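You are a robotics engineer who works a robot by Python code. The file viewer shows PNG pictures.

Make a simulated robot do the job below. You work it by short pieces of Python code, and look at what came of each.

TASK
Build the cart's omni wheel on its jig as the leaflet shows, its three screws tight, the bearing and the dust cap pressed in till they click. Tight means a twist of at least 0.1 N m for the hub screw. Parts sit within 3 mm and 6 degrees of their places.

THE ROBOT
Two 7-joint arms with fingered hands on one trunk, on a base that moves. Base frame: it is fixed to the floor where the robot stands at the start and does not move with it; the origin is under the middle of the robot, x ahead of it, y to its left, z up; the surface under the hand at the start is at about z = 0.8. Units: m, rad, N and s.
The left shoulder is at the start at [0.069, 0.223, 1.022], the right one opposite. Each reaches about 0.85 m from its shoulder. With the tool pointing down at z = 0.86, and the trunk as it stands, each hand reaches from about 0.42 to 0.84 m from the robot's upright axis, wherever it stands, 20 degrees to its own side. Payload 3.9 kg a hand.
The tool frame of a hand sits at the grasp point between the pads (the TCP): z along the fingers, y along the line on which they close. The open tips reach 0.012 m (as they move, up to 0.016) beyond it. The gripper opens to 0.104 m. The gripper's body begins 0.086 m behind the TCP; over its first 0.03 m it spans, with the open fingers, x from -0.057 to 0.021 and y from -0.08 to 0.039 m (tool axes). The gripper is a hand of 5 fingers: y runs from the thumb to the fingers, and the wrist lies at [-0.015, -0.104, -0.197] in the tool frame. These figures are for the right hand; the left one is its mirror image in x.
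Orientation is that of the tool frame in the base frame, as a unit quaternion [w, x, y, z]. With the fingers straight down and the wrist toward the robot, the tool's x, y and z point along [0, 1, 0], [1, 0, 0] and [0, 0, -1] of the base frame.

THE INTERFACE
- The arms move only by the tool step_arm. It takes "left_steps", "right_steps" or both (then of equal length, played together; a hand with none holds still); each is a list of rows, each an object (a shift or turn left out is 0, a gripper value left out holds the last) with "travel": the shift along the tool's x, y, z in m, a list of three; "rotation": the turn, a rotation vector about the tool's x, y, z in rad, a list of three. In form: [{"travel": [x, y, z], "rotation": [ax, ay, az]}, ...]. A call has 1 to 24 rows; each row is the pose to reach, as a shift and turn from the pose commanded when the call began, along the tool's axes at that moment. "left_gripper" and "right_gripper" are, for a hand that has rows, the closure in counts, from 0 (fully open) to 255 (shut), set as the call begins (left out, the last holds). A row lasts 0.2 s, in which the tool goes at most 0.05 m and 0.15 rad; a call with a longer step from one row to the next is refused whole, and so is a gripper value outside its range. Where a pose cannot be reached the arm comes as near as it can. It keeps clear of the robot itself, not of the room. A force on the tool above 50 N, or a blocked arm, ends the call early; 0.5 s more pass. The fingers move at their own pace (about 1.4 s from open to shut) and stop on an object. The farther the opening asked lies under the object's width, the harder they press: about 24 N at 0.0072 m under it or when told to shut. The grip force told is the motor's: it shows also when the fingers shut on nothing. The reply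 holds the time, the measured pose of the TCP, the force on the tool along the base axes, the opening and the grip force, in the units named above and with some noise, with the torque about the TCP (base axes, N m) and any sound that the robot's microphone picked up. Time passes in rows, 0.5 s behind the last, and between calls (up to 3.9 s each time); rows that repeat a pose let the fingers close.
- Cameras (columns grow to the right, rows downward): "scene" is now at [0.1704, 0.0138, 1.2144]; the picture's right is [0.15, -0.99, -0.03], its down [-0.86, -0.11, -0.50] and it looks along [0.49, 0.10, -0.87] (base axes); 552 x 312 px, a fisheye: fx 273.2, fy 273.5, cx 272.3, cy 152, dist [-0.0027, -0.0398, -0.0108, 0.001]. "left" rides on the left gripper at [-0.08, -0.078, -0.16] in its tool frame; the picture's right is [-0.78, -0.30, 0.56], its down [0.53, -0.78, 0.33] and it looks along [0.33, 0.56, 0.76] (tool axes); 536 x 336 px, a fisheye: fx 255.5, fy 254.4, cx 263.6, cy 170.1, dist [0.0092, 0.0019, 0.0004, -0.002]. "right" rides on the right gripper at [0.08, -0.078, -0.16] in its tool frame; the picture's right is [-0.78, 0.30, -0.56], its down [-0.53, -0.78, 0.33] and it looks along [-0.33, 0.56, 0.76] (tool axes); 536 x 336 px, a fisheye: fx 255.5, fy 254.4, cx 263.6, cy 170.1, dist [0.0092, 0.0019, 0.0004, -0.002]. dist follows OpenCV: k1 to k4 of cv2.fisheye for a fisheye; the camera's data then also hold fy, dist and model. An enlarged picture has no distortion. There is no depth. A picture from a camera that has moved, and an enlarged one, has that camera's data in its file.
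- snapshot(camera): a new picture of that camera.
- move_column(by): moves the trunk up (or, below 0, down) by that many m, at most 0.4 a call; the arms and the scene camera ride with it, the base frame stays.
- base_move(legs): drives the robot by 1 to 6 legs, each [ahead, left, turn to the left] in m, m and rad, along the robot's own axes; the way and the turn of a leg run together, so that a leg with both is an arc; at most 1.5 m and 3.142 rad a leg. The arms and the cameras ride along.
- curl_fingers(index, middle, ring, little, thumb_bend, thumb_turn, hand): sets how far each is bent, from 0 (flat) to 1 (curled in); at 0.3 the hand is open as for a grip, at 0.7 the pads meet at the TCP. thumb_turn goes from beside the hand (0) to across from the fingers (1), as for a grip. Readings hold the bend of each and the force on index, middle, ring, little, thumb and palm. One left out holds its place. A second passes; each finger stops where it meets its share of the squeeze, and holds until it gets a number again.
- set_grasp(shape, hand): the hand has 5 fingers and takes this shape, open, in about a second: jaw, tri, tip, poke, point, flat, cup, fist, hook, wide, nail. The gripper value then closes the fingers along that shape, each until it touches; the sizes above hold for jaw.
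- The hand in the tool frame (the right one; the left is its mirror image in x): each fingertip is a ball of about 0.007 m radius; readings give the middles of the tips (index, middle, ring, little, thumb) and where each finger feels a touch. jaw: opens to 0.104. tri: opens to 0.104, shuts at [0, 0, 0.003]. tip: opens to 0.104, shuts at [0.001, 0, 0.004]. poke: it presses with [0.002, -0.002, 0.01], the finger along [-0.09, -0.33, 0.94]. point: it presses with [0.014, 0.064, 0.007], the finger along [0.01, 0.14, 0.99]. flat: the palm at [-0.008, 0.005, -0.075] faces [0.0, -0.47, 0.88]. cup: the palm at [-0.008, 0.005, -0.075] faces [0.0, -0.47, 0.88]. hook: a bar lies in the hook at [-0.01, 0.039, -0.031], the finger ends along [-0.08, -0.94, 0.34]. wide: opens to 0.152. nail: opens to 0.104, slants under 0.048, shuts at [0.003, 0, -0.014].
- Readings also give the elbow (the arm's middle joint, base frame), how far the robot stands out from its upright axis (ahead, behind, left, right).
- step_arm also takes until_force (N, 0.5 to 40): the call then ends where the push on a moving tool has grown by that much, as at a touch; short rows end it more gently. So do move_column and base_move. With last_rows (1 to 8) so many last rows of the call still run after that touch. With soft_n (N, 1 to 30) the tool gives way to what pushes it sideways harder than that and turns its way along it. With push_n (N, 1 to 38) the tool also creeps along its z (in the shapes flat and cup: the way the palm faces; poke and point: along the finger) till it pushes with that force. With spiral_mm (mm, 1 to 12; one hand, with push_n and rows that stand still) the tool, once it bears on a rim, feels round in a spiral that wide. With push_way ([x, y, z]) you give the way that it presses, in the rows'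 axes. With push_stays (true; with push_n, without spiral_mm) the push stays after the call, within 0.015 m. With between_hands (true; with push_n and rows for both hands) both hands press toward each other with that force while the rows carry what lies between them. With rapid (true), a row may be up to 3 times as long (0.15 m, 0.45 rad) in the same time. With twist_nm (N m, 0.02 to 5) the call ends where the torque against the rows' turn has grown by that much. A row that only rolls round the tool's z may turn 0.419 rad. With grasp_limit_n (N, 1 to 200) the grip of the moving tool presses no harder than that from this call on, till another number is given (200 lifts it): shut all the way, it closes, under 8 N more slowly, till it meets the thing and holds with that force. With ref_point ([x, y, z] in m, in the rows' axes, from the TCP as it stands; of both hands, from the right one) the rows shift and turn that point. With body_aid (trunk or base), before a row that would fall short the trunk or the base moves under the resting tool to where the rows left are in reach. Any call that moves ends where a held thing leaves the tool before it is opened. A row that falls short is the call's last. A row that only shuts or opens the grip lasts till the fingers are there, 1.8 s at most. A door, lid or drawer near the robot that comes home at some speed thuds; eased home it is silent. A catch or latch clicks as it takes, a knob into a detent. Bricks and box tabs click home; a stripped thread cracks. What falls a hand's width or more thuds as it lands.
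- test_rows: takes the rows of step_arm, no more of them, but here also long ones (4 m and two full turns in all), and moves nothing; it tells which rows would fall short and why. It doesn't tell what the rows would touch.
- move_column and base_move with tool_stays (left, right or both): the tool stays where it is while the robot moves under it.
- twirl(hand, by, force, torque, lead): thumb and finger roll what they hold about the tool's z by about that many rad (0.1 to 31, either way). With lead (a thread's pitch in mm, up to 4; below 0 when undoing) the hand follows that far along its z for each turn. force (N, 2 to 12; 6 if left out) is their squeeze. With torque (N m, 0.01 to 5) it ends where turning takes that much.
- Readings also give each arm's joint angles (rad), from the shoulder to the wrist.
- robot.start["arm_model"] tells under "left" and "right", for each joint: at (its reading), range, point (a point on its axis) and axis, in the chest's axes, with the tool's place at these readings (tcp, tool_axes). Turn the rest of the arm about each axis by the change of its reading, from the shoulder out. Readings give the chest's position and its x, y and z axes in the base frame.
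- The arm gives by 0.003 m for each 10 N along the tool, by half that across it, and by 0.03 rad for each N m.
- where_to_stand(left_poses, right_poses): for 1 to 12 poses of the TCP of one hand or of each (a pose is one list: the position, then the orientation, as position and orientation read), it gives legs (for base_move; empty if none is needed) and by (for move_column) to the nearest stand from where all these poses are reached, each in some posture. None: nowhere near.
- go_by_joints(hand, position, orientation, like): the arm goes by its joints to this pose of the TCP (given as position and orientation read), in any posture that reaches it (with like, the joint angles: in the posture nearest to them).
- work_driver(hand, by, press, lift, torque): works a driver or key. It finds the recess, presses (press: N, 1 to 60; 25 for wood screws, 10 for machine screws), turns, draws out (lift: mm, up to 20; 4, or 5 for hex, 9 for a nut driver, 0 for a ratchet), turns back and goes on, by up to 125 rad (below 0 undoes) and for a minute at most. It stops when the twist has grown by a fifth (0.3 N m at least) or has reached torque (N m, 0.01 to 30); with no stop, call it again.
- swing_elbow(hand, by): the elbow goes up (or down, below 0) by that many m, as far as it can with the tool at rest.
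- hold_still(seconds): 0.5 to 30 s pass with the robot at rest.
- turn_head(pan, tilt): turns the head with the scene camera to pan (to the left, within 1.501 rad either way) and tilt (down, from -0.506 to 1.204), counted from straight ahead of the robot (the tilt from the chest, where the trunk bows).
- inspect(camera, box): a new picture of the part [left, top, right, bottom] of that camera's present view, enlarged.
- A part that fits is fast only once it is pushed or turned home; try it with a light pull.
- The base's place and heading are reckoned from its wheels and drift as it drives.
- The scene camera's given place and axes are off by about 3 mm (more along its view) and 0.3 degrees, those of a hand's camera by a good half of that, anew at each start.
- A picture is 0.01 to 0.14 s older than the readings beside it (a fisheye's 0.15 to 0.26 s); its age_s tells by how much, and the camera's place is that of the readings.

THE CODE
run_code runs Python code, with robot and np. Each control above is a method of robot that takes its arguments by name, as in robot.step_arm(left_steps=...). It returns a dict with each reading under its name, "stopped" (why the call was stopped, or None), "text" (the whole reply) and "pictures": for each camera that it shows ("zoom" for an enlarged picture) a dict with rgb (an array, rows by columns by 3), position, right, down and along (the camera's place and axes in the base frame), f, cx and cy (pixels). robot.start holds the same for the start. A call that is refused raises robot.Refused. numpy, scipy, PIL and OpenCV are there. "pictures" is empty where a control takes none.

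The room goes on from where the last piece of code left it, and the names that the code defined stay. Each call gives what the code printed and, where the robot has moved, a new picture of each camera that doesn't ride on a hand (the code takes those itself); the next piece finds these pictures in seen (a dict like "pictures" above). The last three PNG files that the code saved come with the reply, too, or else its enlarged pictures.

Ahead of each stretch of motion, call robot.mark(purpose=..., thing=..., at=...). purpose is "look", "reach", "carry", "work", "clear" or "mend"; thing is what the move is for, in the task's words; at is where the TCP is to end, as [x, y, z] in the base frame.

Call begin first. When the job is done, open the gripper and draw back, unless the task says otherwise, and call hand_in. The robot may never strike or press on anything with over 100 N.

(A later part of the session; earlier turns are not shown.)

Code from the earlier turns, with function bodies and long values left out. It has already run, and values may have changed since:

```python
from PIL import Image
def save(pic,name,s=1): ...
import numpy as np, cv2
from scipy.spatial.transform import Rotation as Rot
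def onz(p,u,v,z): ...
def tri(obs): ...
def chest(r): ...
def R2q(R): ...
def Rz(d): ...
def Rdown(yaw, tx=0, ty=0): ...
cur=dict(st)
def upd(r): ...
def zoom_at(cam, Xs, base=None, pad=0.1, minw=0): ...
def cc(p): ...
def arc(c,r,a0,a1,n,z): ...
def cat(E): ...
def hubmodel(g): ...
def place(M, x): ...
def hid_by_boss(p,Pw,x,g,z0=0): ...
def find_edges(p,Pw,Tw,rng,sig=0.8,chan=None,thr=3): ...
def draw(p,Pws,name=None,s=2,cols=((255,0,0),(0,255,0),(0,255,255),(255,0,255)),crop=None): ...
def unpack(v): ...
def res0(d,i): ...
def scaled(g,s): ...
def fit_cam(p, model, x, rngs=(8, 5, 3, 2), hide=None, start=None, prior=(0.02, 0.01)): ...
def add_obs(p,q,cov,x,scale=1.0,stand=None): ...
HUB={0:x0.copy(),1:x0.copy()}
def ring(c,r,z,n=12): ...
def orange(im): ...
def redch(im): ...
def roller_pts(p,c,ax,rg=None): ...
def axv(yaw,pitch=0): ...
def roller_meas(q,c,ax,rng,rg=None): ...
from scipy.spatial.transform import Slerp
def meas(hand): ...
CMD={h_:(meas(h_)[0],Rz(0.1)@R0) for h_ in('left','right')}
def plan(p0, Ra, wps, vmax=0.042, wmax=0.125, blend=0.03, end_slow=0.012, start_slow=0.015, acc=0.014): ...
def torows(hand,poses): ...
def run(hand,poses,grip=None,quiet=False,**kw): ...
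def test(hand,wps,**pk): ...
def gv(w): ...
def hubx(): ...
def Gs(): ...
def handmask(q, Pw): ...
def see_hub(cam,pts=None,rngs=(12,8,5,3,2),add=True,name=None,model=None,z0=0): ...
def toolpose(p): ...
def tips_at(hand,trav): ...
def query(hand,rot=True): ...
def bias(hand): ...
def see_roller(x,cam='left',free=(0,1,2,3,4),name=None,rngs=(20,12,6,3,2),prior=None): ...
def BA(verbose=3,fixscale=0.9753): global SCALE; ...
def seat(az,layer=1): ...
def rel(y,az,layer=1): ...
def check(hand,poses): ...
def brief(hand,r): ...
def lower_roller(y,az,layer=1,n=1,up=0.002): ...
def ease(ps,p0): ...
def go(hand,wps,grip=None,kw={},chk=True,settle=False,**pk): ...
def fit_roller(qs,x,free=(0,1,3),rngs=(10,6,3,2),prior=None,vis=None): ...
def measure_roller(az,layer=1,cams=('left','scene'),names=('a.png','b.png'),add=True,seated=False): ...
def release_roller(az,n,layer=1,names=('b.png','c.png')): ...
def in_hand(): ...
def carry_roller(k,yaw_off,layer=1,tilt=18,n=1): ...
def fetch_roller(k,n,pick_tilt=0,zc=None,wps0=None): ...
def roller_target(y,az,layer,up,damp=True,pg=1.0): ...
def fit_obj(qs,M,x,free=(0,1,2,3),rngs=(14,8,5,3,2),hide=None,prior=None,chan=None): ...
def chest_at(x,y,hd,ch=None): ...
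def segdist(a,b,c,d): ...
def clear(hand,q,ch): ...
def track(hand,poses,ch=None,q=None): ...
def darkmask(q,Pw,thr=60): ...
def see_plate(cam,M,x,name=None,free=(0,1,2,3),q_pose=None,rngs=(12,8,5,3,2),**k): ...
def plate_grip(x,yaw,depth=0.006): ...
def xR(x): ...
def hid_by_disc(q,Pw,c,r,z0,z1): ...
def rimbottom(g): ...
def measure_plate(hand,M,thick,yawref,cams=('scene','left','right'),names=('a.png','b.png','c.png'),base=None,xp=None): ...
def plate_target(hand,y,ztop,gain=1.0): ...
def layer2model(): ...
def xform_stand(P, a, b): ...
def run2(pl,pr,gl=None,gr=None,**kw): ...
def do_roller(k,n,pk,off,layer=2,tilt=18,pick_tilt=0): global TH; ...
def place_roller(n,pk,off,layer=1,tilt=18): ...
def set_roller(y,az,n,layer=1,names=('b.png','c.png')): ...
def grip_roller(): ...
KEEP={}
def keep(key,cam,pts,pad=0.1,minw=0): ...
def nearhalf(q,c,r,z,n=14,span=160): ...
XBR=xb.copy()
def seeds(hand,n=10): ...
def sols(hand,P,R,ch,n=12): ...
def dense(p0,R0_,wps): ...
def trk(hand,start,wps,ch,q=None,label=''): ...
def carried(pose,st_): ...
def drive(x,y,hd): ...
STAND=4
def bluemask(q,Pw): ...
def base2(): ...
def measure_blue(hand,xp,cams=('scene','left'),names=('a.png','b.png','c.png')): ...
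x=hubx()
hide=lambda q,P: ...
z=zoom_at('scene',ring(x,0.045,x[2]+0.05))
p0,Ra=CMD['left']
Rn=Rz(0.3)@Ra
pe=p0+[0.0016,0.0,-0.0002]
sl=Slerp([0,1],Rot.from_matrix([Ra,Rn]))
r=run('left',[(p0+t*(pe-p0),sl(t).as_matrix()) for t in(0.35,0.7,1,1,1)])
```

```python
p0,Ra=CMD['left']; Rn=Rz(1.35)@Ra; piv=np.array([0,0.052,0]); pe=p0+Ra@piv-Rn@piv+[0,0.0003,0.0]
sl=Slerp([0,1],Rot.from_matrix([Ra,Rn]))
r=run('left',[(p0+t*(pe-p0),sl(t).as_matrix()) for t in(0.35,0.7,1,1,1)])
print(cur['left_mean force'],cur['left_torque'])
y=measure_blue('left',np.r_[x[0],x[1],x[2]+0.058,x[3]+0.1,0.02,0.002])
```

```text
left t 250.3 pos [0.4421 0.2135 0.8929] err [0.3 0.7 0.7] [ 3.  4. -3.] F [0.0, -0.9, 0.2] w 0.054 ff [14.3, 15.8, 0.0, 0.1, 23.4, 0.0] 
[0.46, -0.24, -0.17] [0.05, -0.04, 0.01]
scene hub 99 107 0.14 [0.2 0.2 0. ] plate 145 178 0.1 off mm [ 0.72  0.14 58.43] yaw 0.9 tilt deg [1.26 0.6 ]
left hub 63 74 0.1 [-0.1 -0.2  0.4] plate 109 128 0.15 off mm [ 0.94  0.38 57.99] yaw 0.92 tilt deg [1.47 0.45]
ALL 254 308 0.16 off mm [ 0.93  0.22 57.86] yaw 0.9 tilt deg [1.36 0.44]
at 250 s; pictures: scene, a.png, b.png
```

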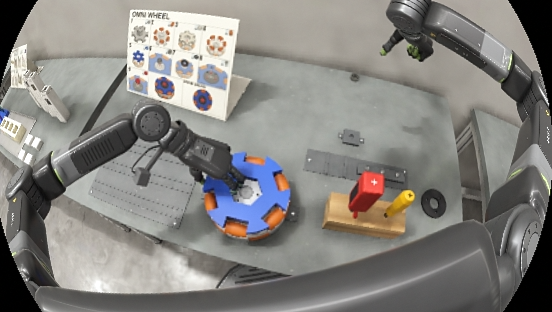

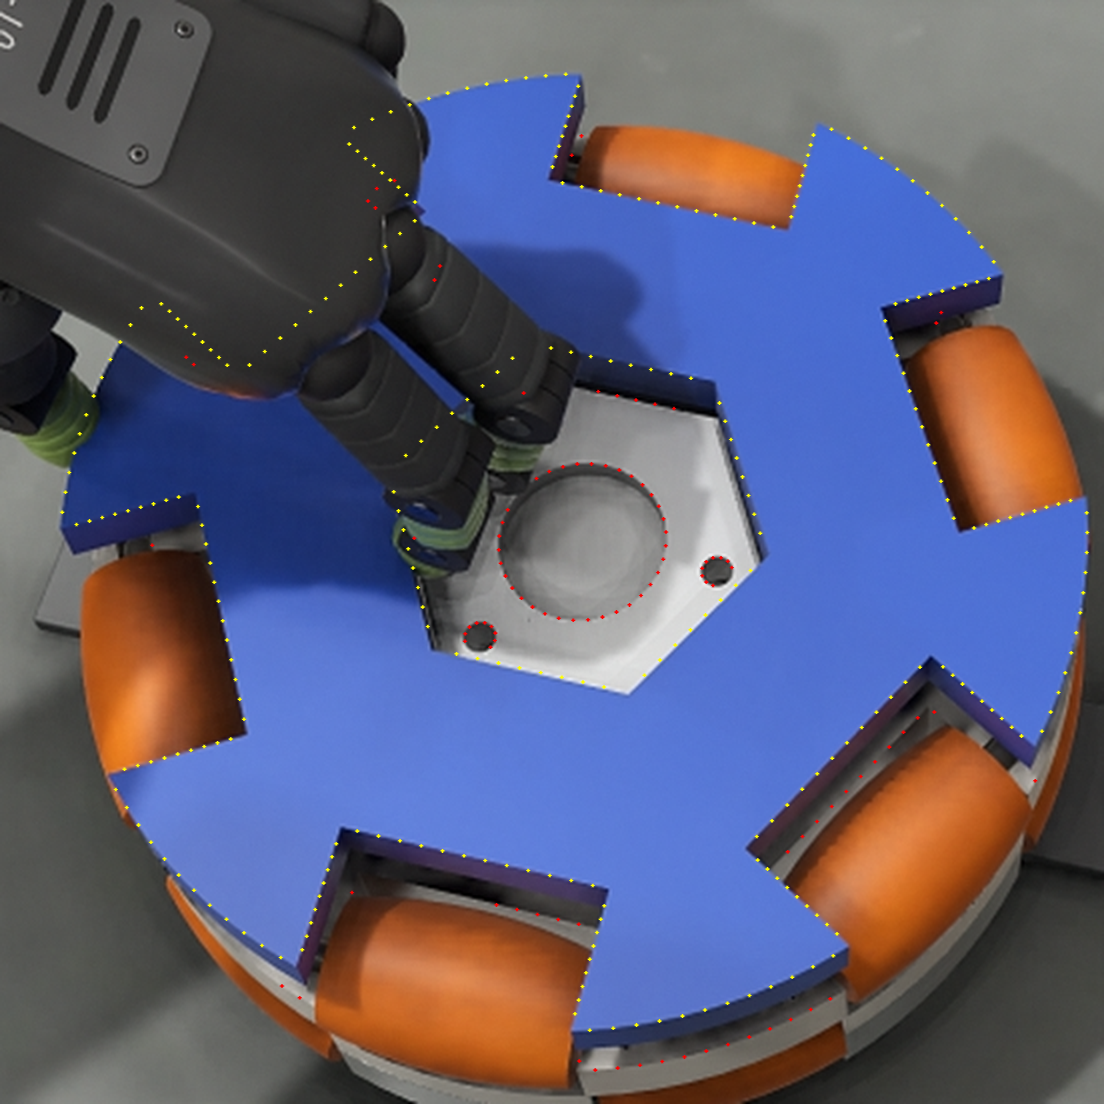

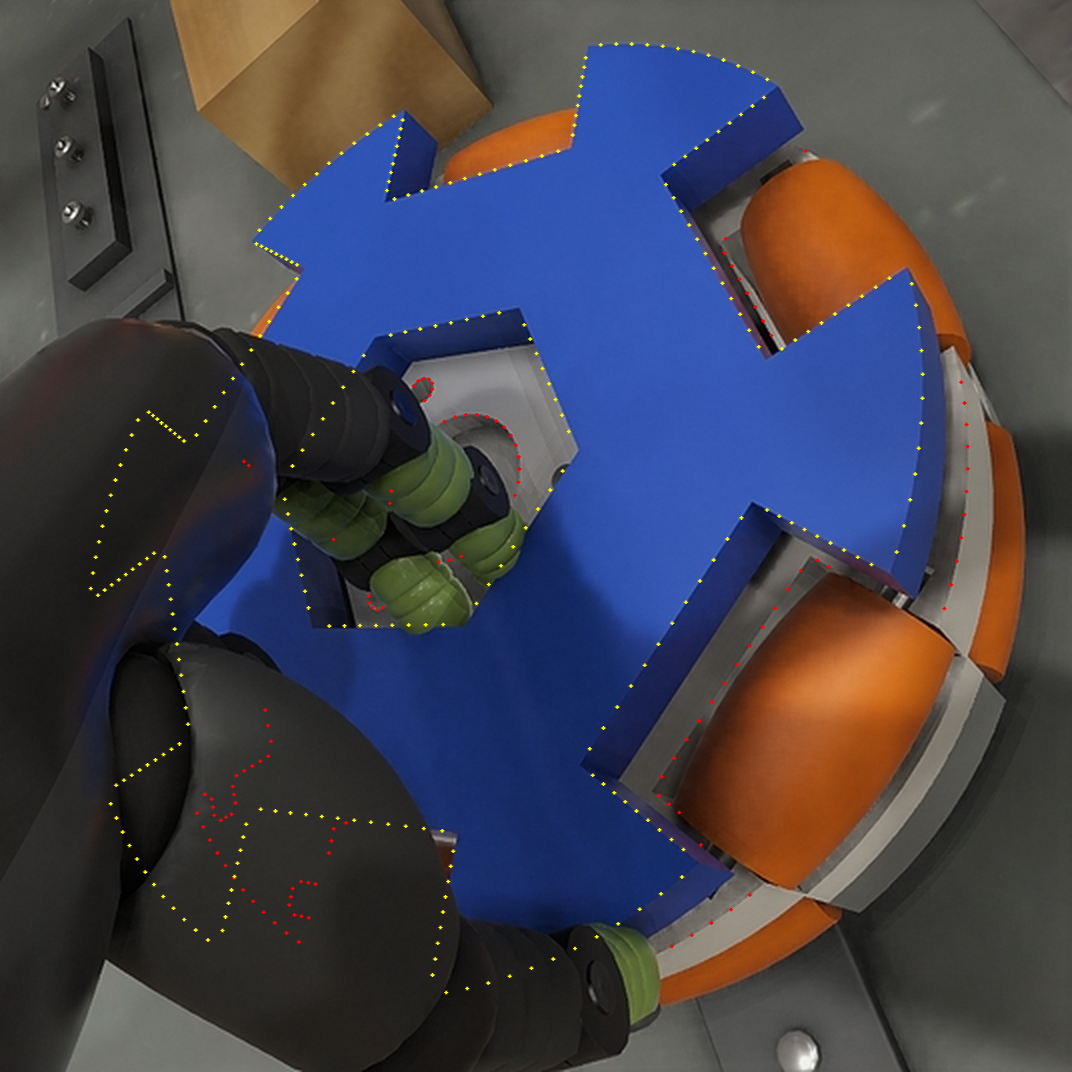

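```python
robot.mark(purpose='clear',thing='blue plate',at=CMD['left'][0].tolist())
p0,Ra=CMD['left']
r=run('left',[(p0+[0,0,0.0005],Ra),(p0+[0,0,0.001],Ra),(p0+[0,0,0.002],Ra),(p0+[0,0,0.003],Ra)],grip=gv(0.074))
y=measure_blue('left',np.r_[x[0],x[1],x[2]+0.048,x[3]+0.4,0.0,0.0])
```

```text
left t 252.1 pos [0.4433 0.2117 0.8938] err [ 1.5 -1.1 -1.4] [-1.  6. -1.] F [0.8, -0.1, 0.9] w 0.0758 ff [0.0, 0.0, 0.0, 0.0, 0.0, 0.1] 
scene hub 89 113 0.16 [ 0.5  0.4 -0.5] plate 158 189 0.1 off mm [ 0.62  2.24 55.43] yaw 0.77 tilt deg [-5.09  0.89]
left hub 54 64 0.25 [ 0.8 -0.   0.8] plate 59 93 0.36 off mm [ 1.96  3.   51.56] yaw 2.0 tilt deg [ 0.84 -4.9 ]
ALL 227 324 0.25 off mm [ 0.76  2.33 55.01] yaw 0.73 tilt deg [-5.16  0.78]
at 252 s; pictures: scene, a.png, b.png
```

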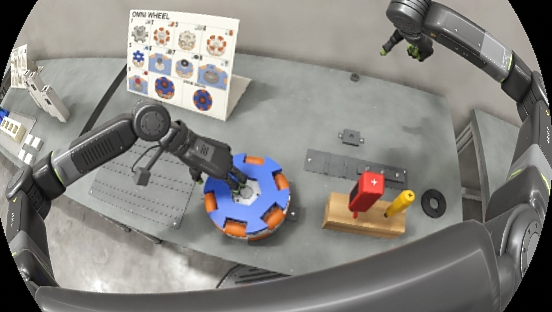

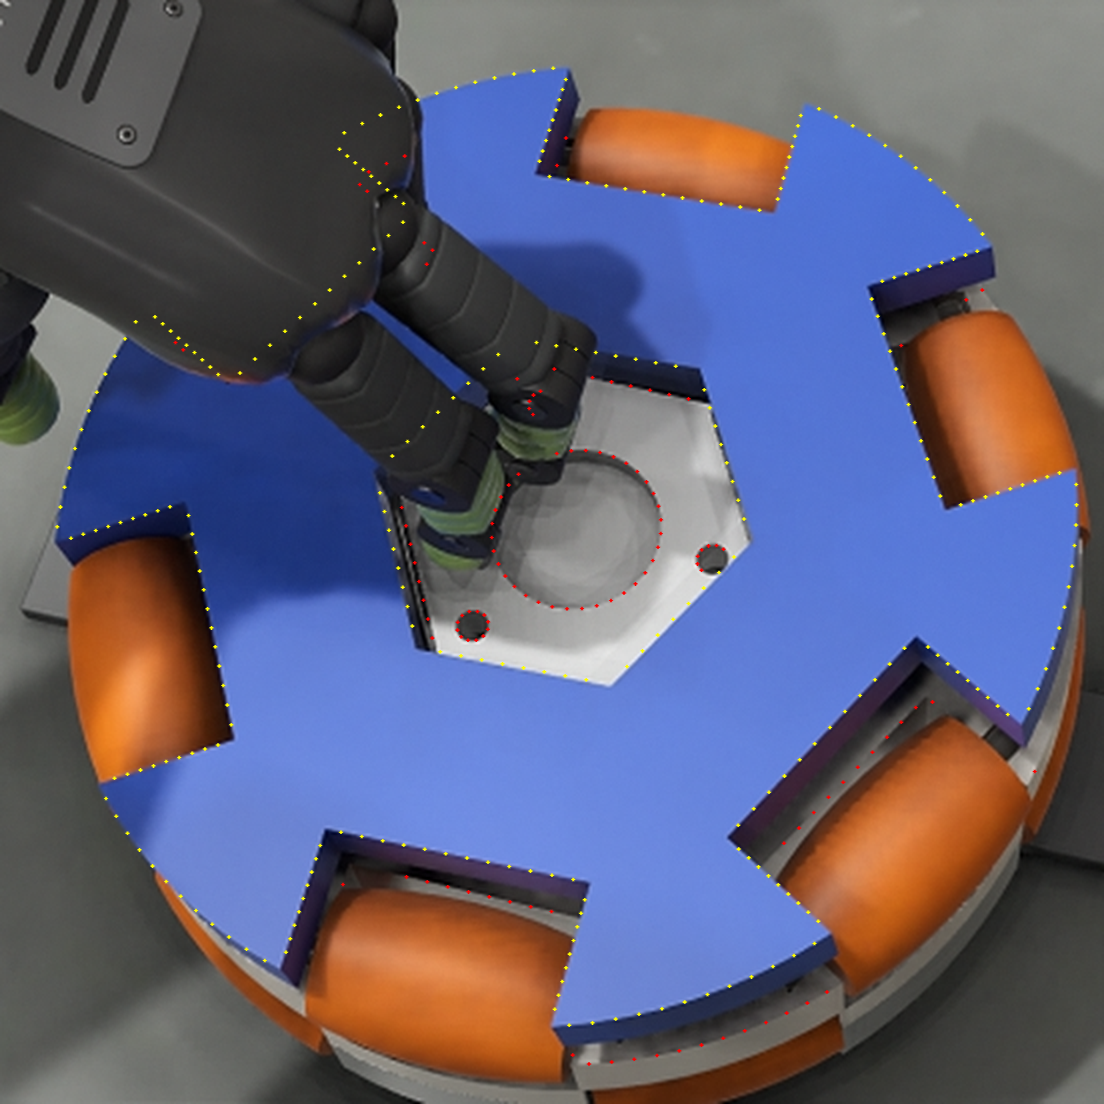

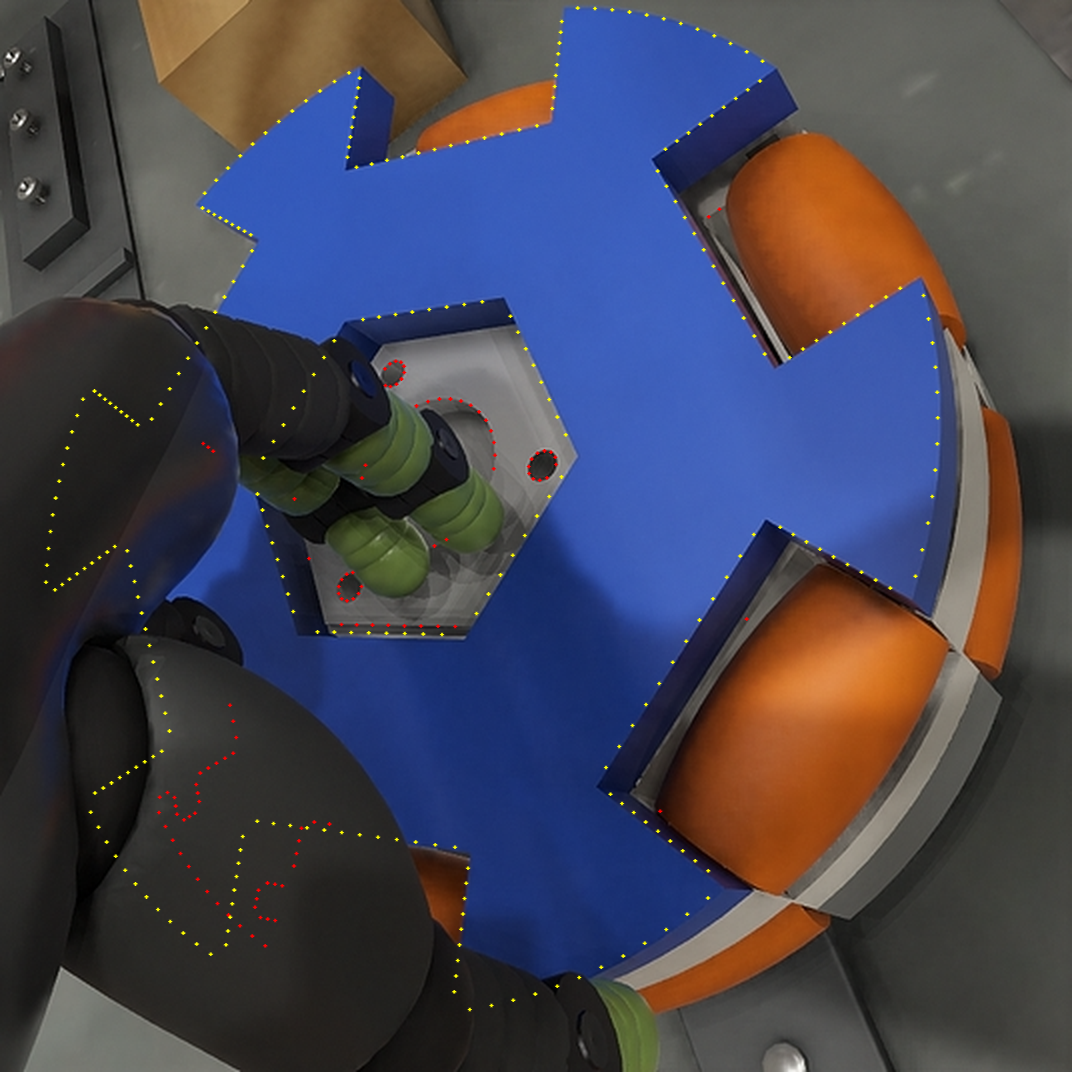

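```python
p0,Ra=CMD['left']; ty_=Ra[:,1]; pz=p0+[-0.0008,0,0.001]
robot.mark(purpose='mend',thing='blue plate',at=(pz+0.029*ty_).tolist())
ps=[(pz+d*ty_,Ra) for d in(0.005,0.01,0.015,0.02,0.024,0.027,0.029,0.031,0.033,0.035)]+[(pz+0.031*ty_+[0,0,0.001],Ra)]
r=run('left',ps,grip=0,until_force=3.5,last_rows=1); CMD['left']=query('left'); print((CMD['left'][0]-pz)@ty_)
y=measure_blue('left',np.r_[x[0],x[1],x[2]+0.048,x[3]+0.4,0.0,0.0])
```

```text
left t 254.7 pos [0.4369 0.1833 0.8966] err [ 0.3  1.2 -0.4] [ 1.  6. -3.] F [0.1, 0.1, -0.8] w 0.104 ff [0.0, 0.0, 0.0, 0.0, 0.0, 0.0] 
0.030936046802966504
scene hub 59 71 0.16 [0.2 0.4 0.3] plate 119 149 0.09 off mm [ 0.24 -0.17 46.  ] yaw 0.31 tilt deg [-0.08 -0.06]
left hub 25 45 0.47 [-2.4  1.6  4.1] plate 127 147 0.15 off mm [ 3.93  2.93 42.53] yaw 0.48 tilt deg [-0.13 -0.04]
ALL 126 187 0.2 off mm [ 0.43 -0.12 45.51] yaw 0.31 tilt deg [ 0.   -0.21]
at 255 s; pictures: scene, a.png, b.png
```

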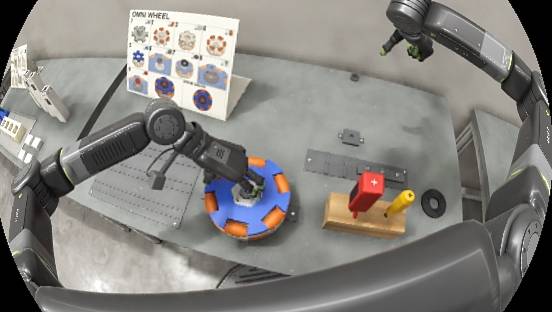

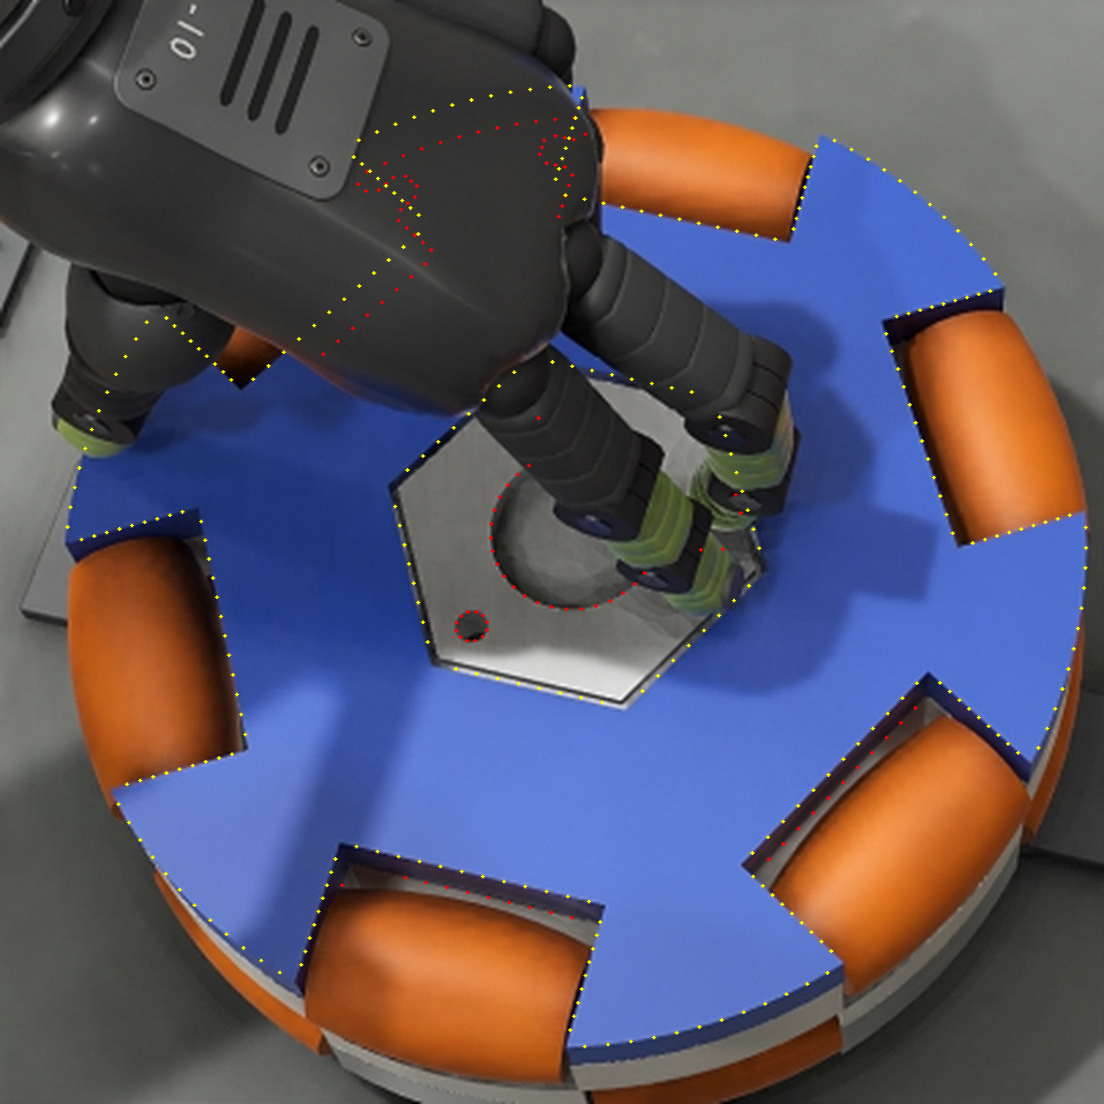

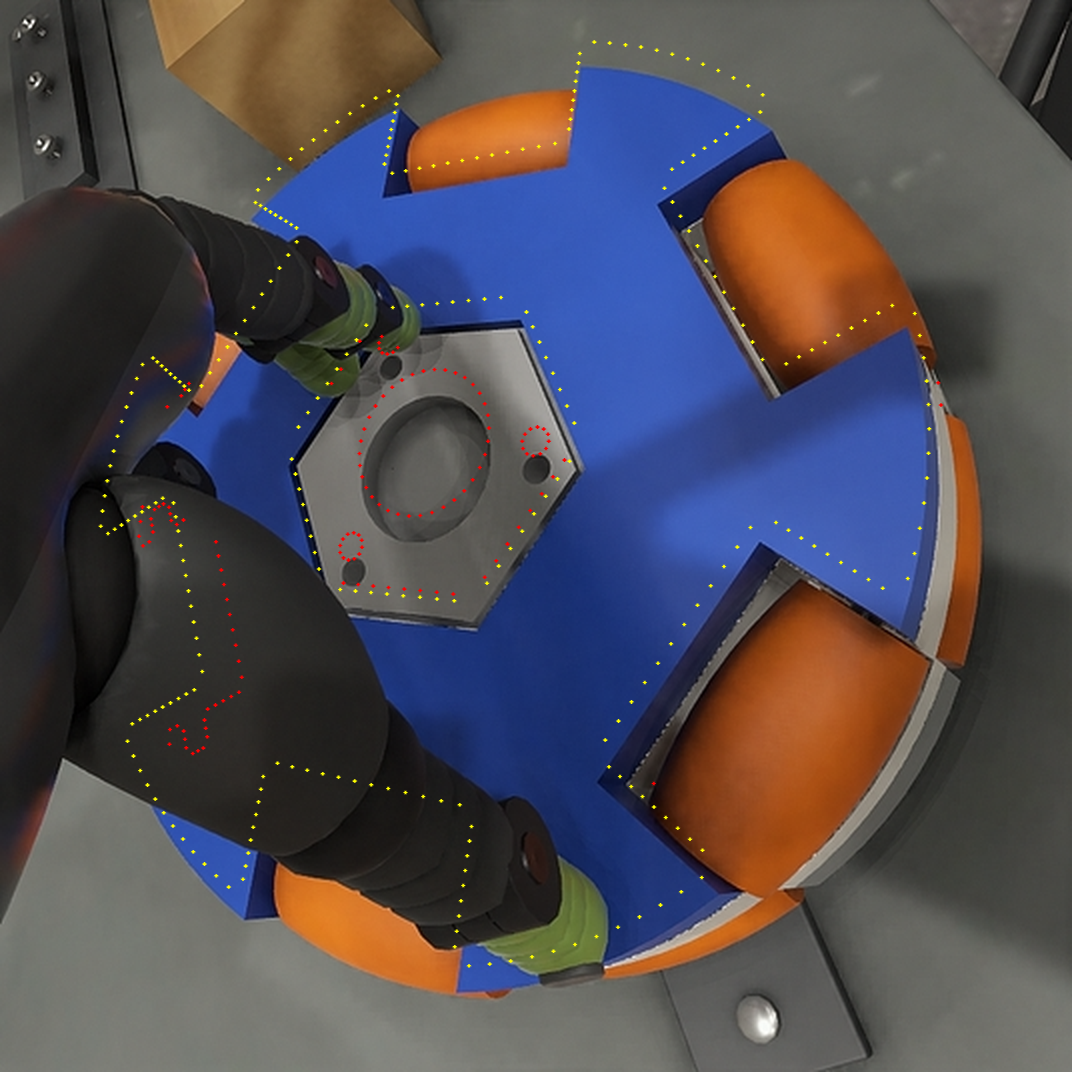

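```python
def to_now(p):
    # corrected camera of a kept picture, in the present stand's frame
    q=dict(cc(p)); a=p.get('stand',STAND)
    if a!=STAND:
        R=Rz(HUB[STAND][3]-HUB[a][3]); q['position']=xform_stand(q['position'],a,STAND)
        for k in('right','down','along'): q[k]=R@np.array(q[k])
    return q
def sheet(key,name,s=1):
    ims=[np.array(Image.fromarray(p['rgb']).resize((536,536))) for p in KEEP[key]]
    while len(ims)%3: ims.append(np.zeros_like(ims[0]))
    save(np.vstack([np.hstack(ims[i:i+3]) for i in range(0,len(ims),3)]),name); print(key,[(p['cam'],p['stand'],p['rgb'].shape) for p in KEEP[key]])
keep('screws','left',np.array([[0.547,-0.14,0.82],[0.529,-0.27,0.81]]),minw=50)
sheet('disc','a.png'); sheet('screws','b.png'); sheet('driver','c.png')
```

```text
disc [('scene', 3, (552, 552, 3)), ('right', 3, (536, 536, 3)), ('scene', 4, (552, 552, 3))]
screws [('left', 3, (536, 536, 3)), ('right', 3, (536, 536, 3)), ('scene', 3, (552, 552, 3)), ('scene', 4, (552, 552, 3)), ('right', 4, (536, 536, 3)), ('left', 4, (536, 536, 3)), ('left', 4, (536, 536, 3))]
driver [('left', 3, (536, 536, 3)), ('scene', 3, (552, 552, 3)), ('right', 3, (536, 536, 3)), ('scene', 4, (552, 552, 3))]
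at 255 s; pictures: a.png, b.png, c.png
```

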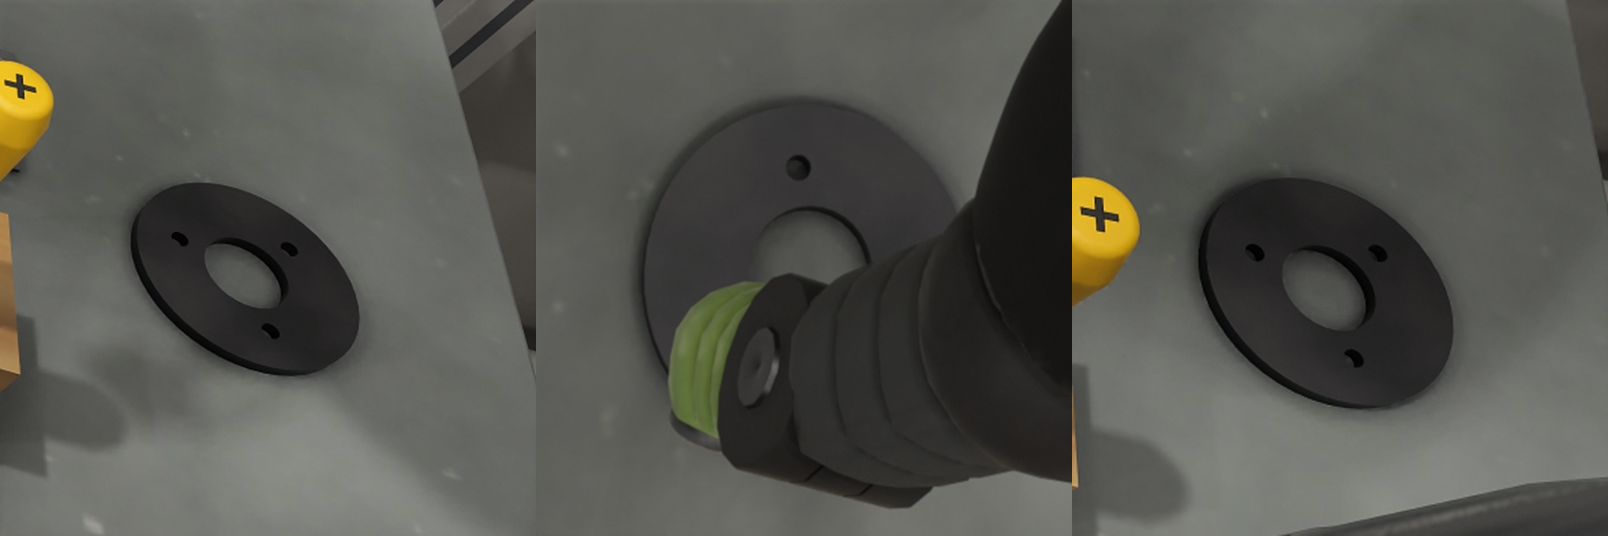

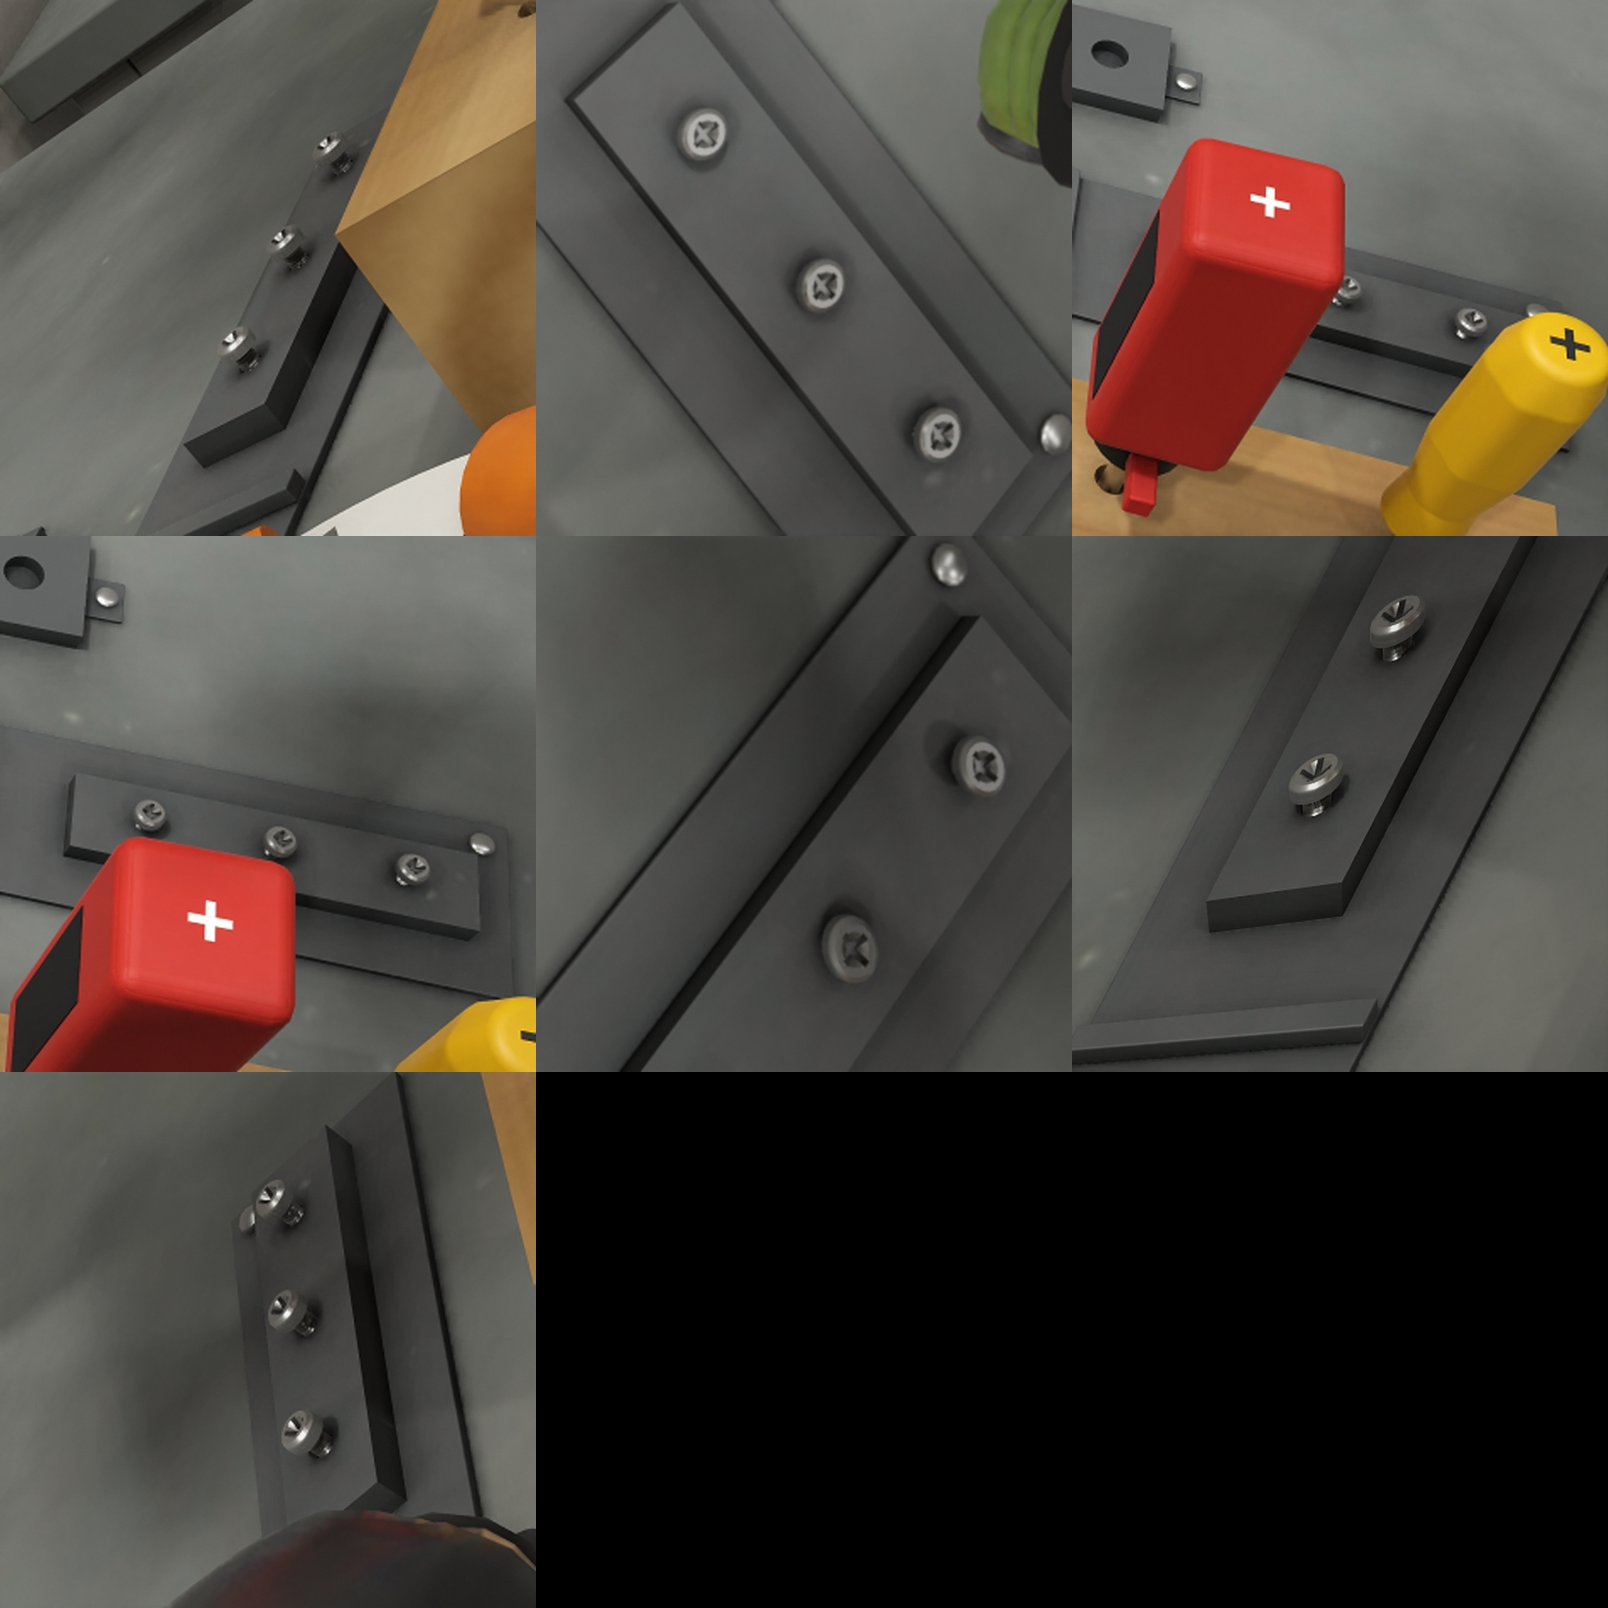

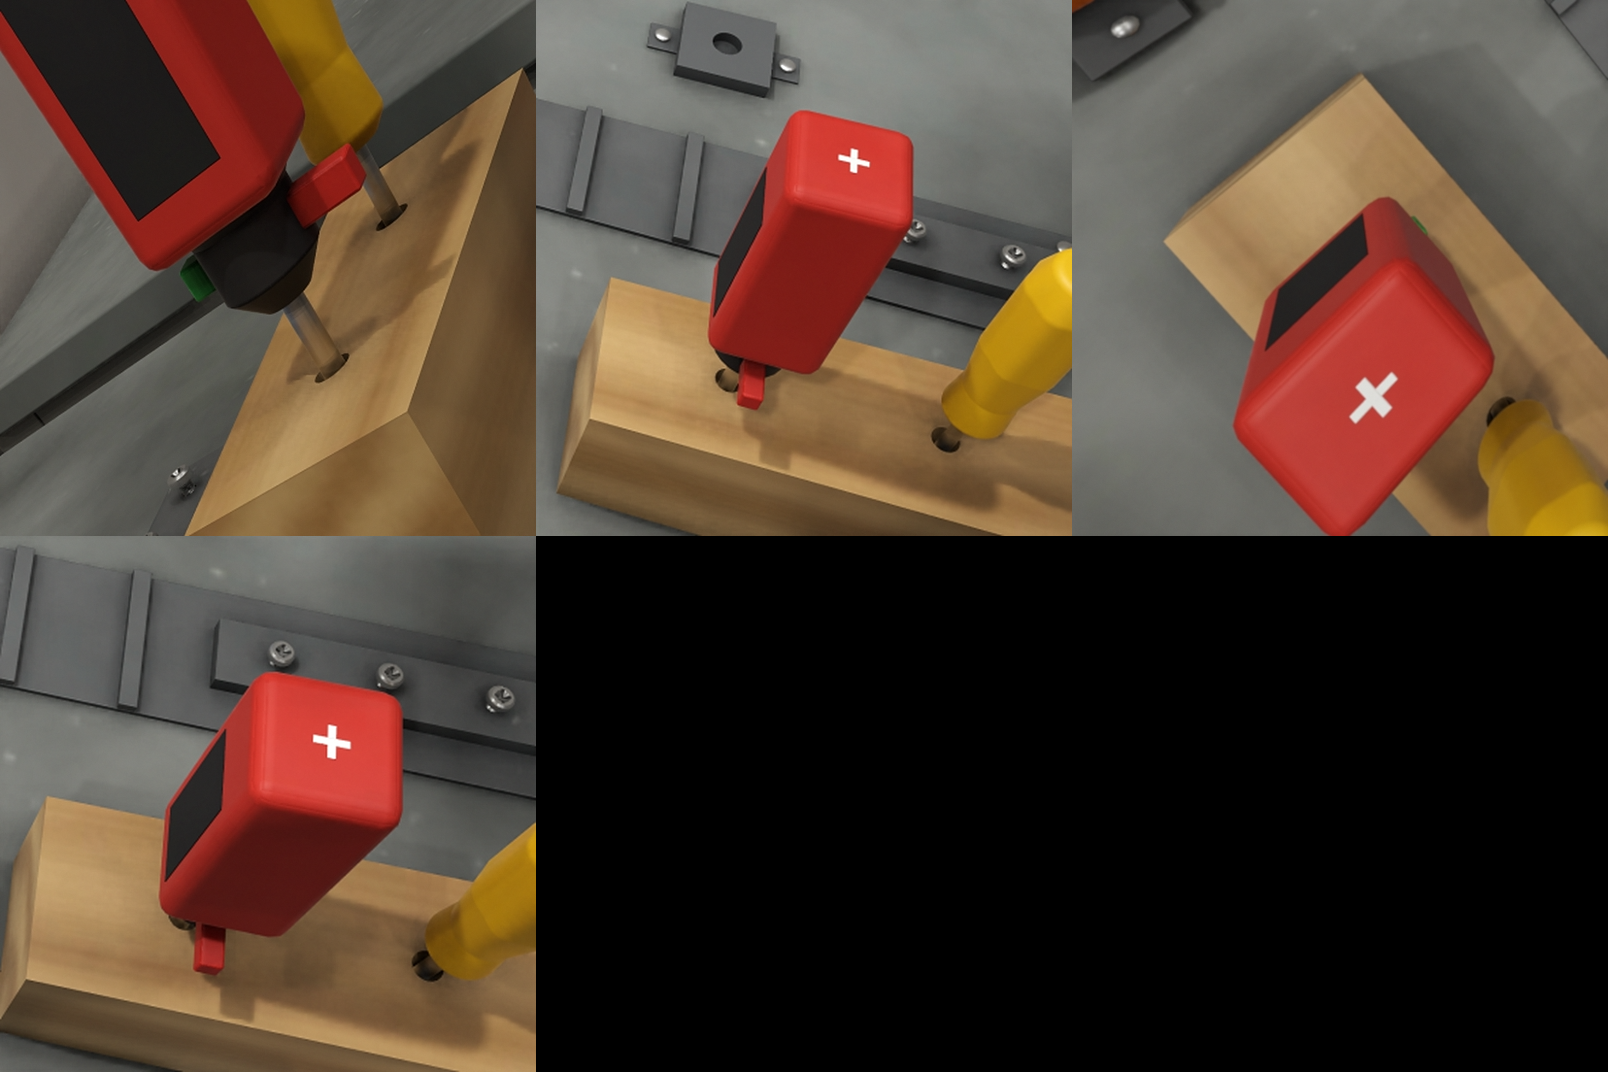

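```python
def sp(key,i,U,V):
    p=KEEP[key][i]; k=p['rgb'].shape[0]/536; return to_now(p),((U-536*(i%3))+0.5)*k-0.5,((V-536*(i//3))+0.5)*k-0.5
S1=[(0,236,337),(1,705,134),(3,152,812),(5,1317,769),(6,297,1426)]
S2=[(0,284,237),(1,824,286),(2,1350,288),(3,283,839),(4,855,948),(5,1399,611),(6,282,1304)]
S3=[(0,327,143),(1,941,435),(2,1472,321),(3,415,868),(4,984,766),(6,268,1194)]
SCR=[]
for S in(S1,S2,S3):
    X,res=tri([sp('screws',*s) for s in S]); SCR.append(X); print(X,np.round(res,1))
print(np.diff(SCR,axis=0))
X,res=tri([sp('driver',*s) for s in[(1,853,161),(2,1373,398),(3,331,742)]]); print('driver top',X,res); DT=X
X,res=tri([sp('driver',*s) for s in[(0,332,368),(1,728,380),(3,183,917)]]); print('hole',X,res); DH=X
X,res=tri([sp('driver',*s) for s in[(0,391,218),(1,946,439),(3,428,965)]]); print('yellow hole',X,res)
print('top corners',[np.round(onz(*sp('driver',3,u,v),DT[2]-0.002),4) for u,v in[(266,676),(402,699),(398,817),(252,793)]])
q_,u,v=sp('driver',0,160,268); print('body bottom',tri([sp('driver',0,268,188),sp('driver',3,165,908)]))
def discmodel(R=0.045,ri=0.0165,rh=0.027,hr=0.0032,z=0):
    return cat([arc([0,0],R,0,354,60,z),arc([0,0],ri,0,348,30,z)]+[arc(rh*axv(120*k)[:2],hr,0,330,12,z) for k in range(3)])
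q_,u,v=sp('disc',2,1326,291); c=onz(q_,u,v,0.805); hs=[onz(*sp('disc',2,u,v),0.805)-c for u,v in[(1255,253),(1378,254),(1354,358)]]
print(c,[(round(np.linalg.norm(a),4),round(np.degrees(np.arctan2(a[1],a[0])),1)) for a in hs])
print([np.linalg.norm(onz(*sp('disc',2,u,v),0.805)-c) for u,v in[(1290,178),(1453,320),(1208,250),(1282,275),(1375,300)]])
```

```text
[ 0.5383 -0.163   0.8189] [1.3 0.6 0.6 1.  2.7]
[ 0.5293 -0.2062  0.82  ] [0.4 1.4 1.6 0.5 2.5 0.8 2.8]
[ 0.5211 -0.25    0.82  ] [0.4 1.8 1.1 1.1 2.1 2.6]
[[-0.009  -0.0432  0.001 ]
 [-0.0082 -0.0438  0.    ]]
driver top [ 0.4012 -0.0935  1.0257] [np.float64(0.13476523922797912), np.float64(0.5841866700519479), np.float64(0.6398304686529271)]
hole [ 0.4027 -0.0935  0.8695] [np.float64(0.6444588899396235), np.float64(0.4816646213678909), np.float64(0.8711073742385346)]
yellow hole [ 0.3895 -0.1783  0.8691] [np.float64(0.48836801857040313), np.float64(0.4397219244257465), np.float64(0.594528911162583)]
top corners [array([ 0.4216, -0.0782,  1.0237]), array([ 0.4164, -0.1156,  1.0237]), array([ 0.3807, -0.1086,  1.0237]), array([ 0.3856, -0.0698,  1.0237])]
body bottom (array([ 0.3879, -0.0727,  0.9194]), [np.float64(0.22940514494220937), np.float64(0.22940514494221412)])
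[ 0.4386 -0.3672  0.805 ] [(np.float64(0.0265), np.float64(58.8)), (np.float64(0.0289), np.float64(-56.8)), (np.float64(0.0256), np.float64(-173.8))]
[np.float64(0.045459567643405877), np.float64(0.04515369307119396), np.float64(0.042724425940708216), np.float64(0.015829520544538945), np.float64(0.017626053882470814)]
at 255 s; pictures: none, as the robot has not moved
```

```python
DRV=[(np.array([0.402,-0.0935,0.86]),np.array([0.402,-0.0935,1.025]),0.03),(np.array([0.3895,-0.178,0.86]),np.array([0.3895,-0.178,0.995]),0.02)]
def bmodel(r=(0.0159,0.0129,0.0099,0.0072)): return cat([arc([0,0],r_,0,348,30,0) for r_ in r])
zb=keep('bearing','right',ring(XBR,0.04,0.81),minw=50); qb=cc(zb)
x0=np.r_[xform_stand(XBR,3,4),0]
xb,a,b,m=fit_obj([qb],bmodel(),x0,free=(0,1),rngs=(25,16,10,6,3,2)); print(xb,a,b,m)
for r_ in(0.0159,0.0129,0.0099,0.0072):
    M_=bmodel([r_]); Pw,Tw=place(M_,xb); e,n,ok=find_edges(qb,Pw,Tw,4); print(r_,np.median([np.linalg.norm(onz(qb,u,v,0.812)[:2]-xb[:2]) for u,v in e[ok]]))
draw(qb,[place(bmodel(),xb)[0],ring(xb,0.016,0.8,36)],'a.png')
zs=zoom_at('scene',ring(XBR,0.03,0.81),minw=40); xs,a,b,m=fit_obj([cc(zs)],bmodel(),xb,free=(0,1),rngs=(8,6,3,2)); print(xs,a,b,m)
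XBR=xb.copy(); ch=chest(cur)
Rb=Rdown(-78,0,30); Pb=XBR[:3]+[0,0,-0.002]-Rb@[0.001,0,0.004]
q0=trk('right',CMD['right'],[(Pb+[-0.06,0,0.09],Rb),(Pb+[-0.015,0,0.04],Rb),(Pb,Rb)],ch,label='bearing')
for yw in(-78,-50,-30,-10,10,30):
    Rh_=Rdown(yw,0,30); Ph_=np.r_[hubx()[:2],0.89]
    q=trk('right',(Pb,Rb),[(Pb+[-0.04,0,0.06],Rb),(np.array([0.62,0.05,0.99]),Rdown((yw-78)/2,0,30)),(Ph_+[0,0,0.04],Rh_),(Ph_,Rh_)],ch,q0,label='place %d'%yw)
    trk('right',(Ph_,Rh_),[(Ph_+[0,0,0.02],Rdown(yw))],ch,q,label='    upright')
```

```text
[ 0.8991 -0.175   0.812   0.    ] 18 43 0.74
0.0159 0.015849483559643975
0.0129 0.012951018968906084
0.0099 0.010075678405803982
0.0072 0.007085835717476705
[ 0.9001 -0.1743  0.812   0.    ] 109 111 0.31
   right bearing maxerr 0.0000 minmarg 0.33 minclear 0.070 end [ 1.13  0.33 -1.71  0.37 -2.42  0.88 -0.74] [ 0.5  -0.15  1.12]
   right place -78 maxerr 0.0000 minmarg 0.05 minclear 0.106 end [ 1.4  -0.24 -2.13  1.77 -1.85  1.91  0.78] [0.48 0.03 1.19]
   right     upright maxerr 0.0000 minmarg 0.11 minclear 0.139 end [ 1.44 -0.08 -1.93  1.66 -1.58  1.87  0.26] [ 0.51 -0.02  1.21]
   right place -50 maxerr 0.0000 minmarg 0.05 minclear 0.099 end [ 1.39 -0.13 -2.2   2.03 -2.25  1.92  0.49] [ 0.5  -0.    1.19]
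   right     upright maxerr 0.0000 minmarg 0.11 minclear 0.113 end [ 1.47 -0.08 -1.98  1.84 -1.82  1.86 -0.05] [ 0.51 -0.02  1.22]
   right place -30 maxerr 0.0000 minmarg 0.05 minclear 0.049 end [ 1.29  0.08 -2.17  2.18 -2.68  1.91  0.09] [ 0.51 -0.07  1.15]
   right     upright maxerr 0.0000 minmarg 0.06 minclear 0.061 end [ 1.38  0.   -1.93  1.97 -2.11  1.94 -0.34] [ 0.51 -0.04  1.19]
   right place -10 maxerr 0.0000 minmarg 0.05 minclear 0.043 end [ 1.54  0.04 -2.43  2.28 -2.81  1.58  0.09] [ 0.52 -0.06  1.23]
   right     upright maxerr 0.0000 minmarg 0.18 minclear 0.080 end [ 1.7  -0.1  -2.21  2.1  -2.09  1.54 -0.39] [ 0.51 -0.01  1.29]
   right place 10 maxerr 0.0391 minmarg 0.05 minclear 0.051 end [ 1.77 -0.04 -2.52  2.29 -2.81  1.25 -0.  ] [ 0.51 -0.04  1.31]
   right     upright maxerr 0.0194 minmarg 0.05 minclear 0.077 end [ 1.91 -0.2  -2.39  2.2  -2.27  1.23 -0.42] [0.48 0.01 1.35]
   right place 30 maxerr 0.0023 minmarg 0.05 minclear -0.056 end [ 0.46  0.7  -1.16  2.24 -2.81  0.99 -1.87] [ 0.37 -0.3   1.02]
   right     upright maxerr 0.0087 minmarg 0.05 minclear -0.047 end [ 1.35  0.34 -1.97  2.27 -2.68  1.51 -1.3 ] [ 0.53 -0.15  1.18]
at 255 s; pictures: a.png
```

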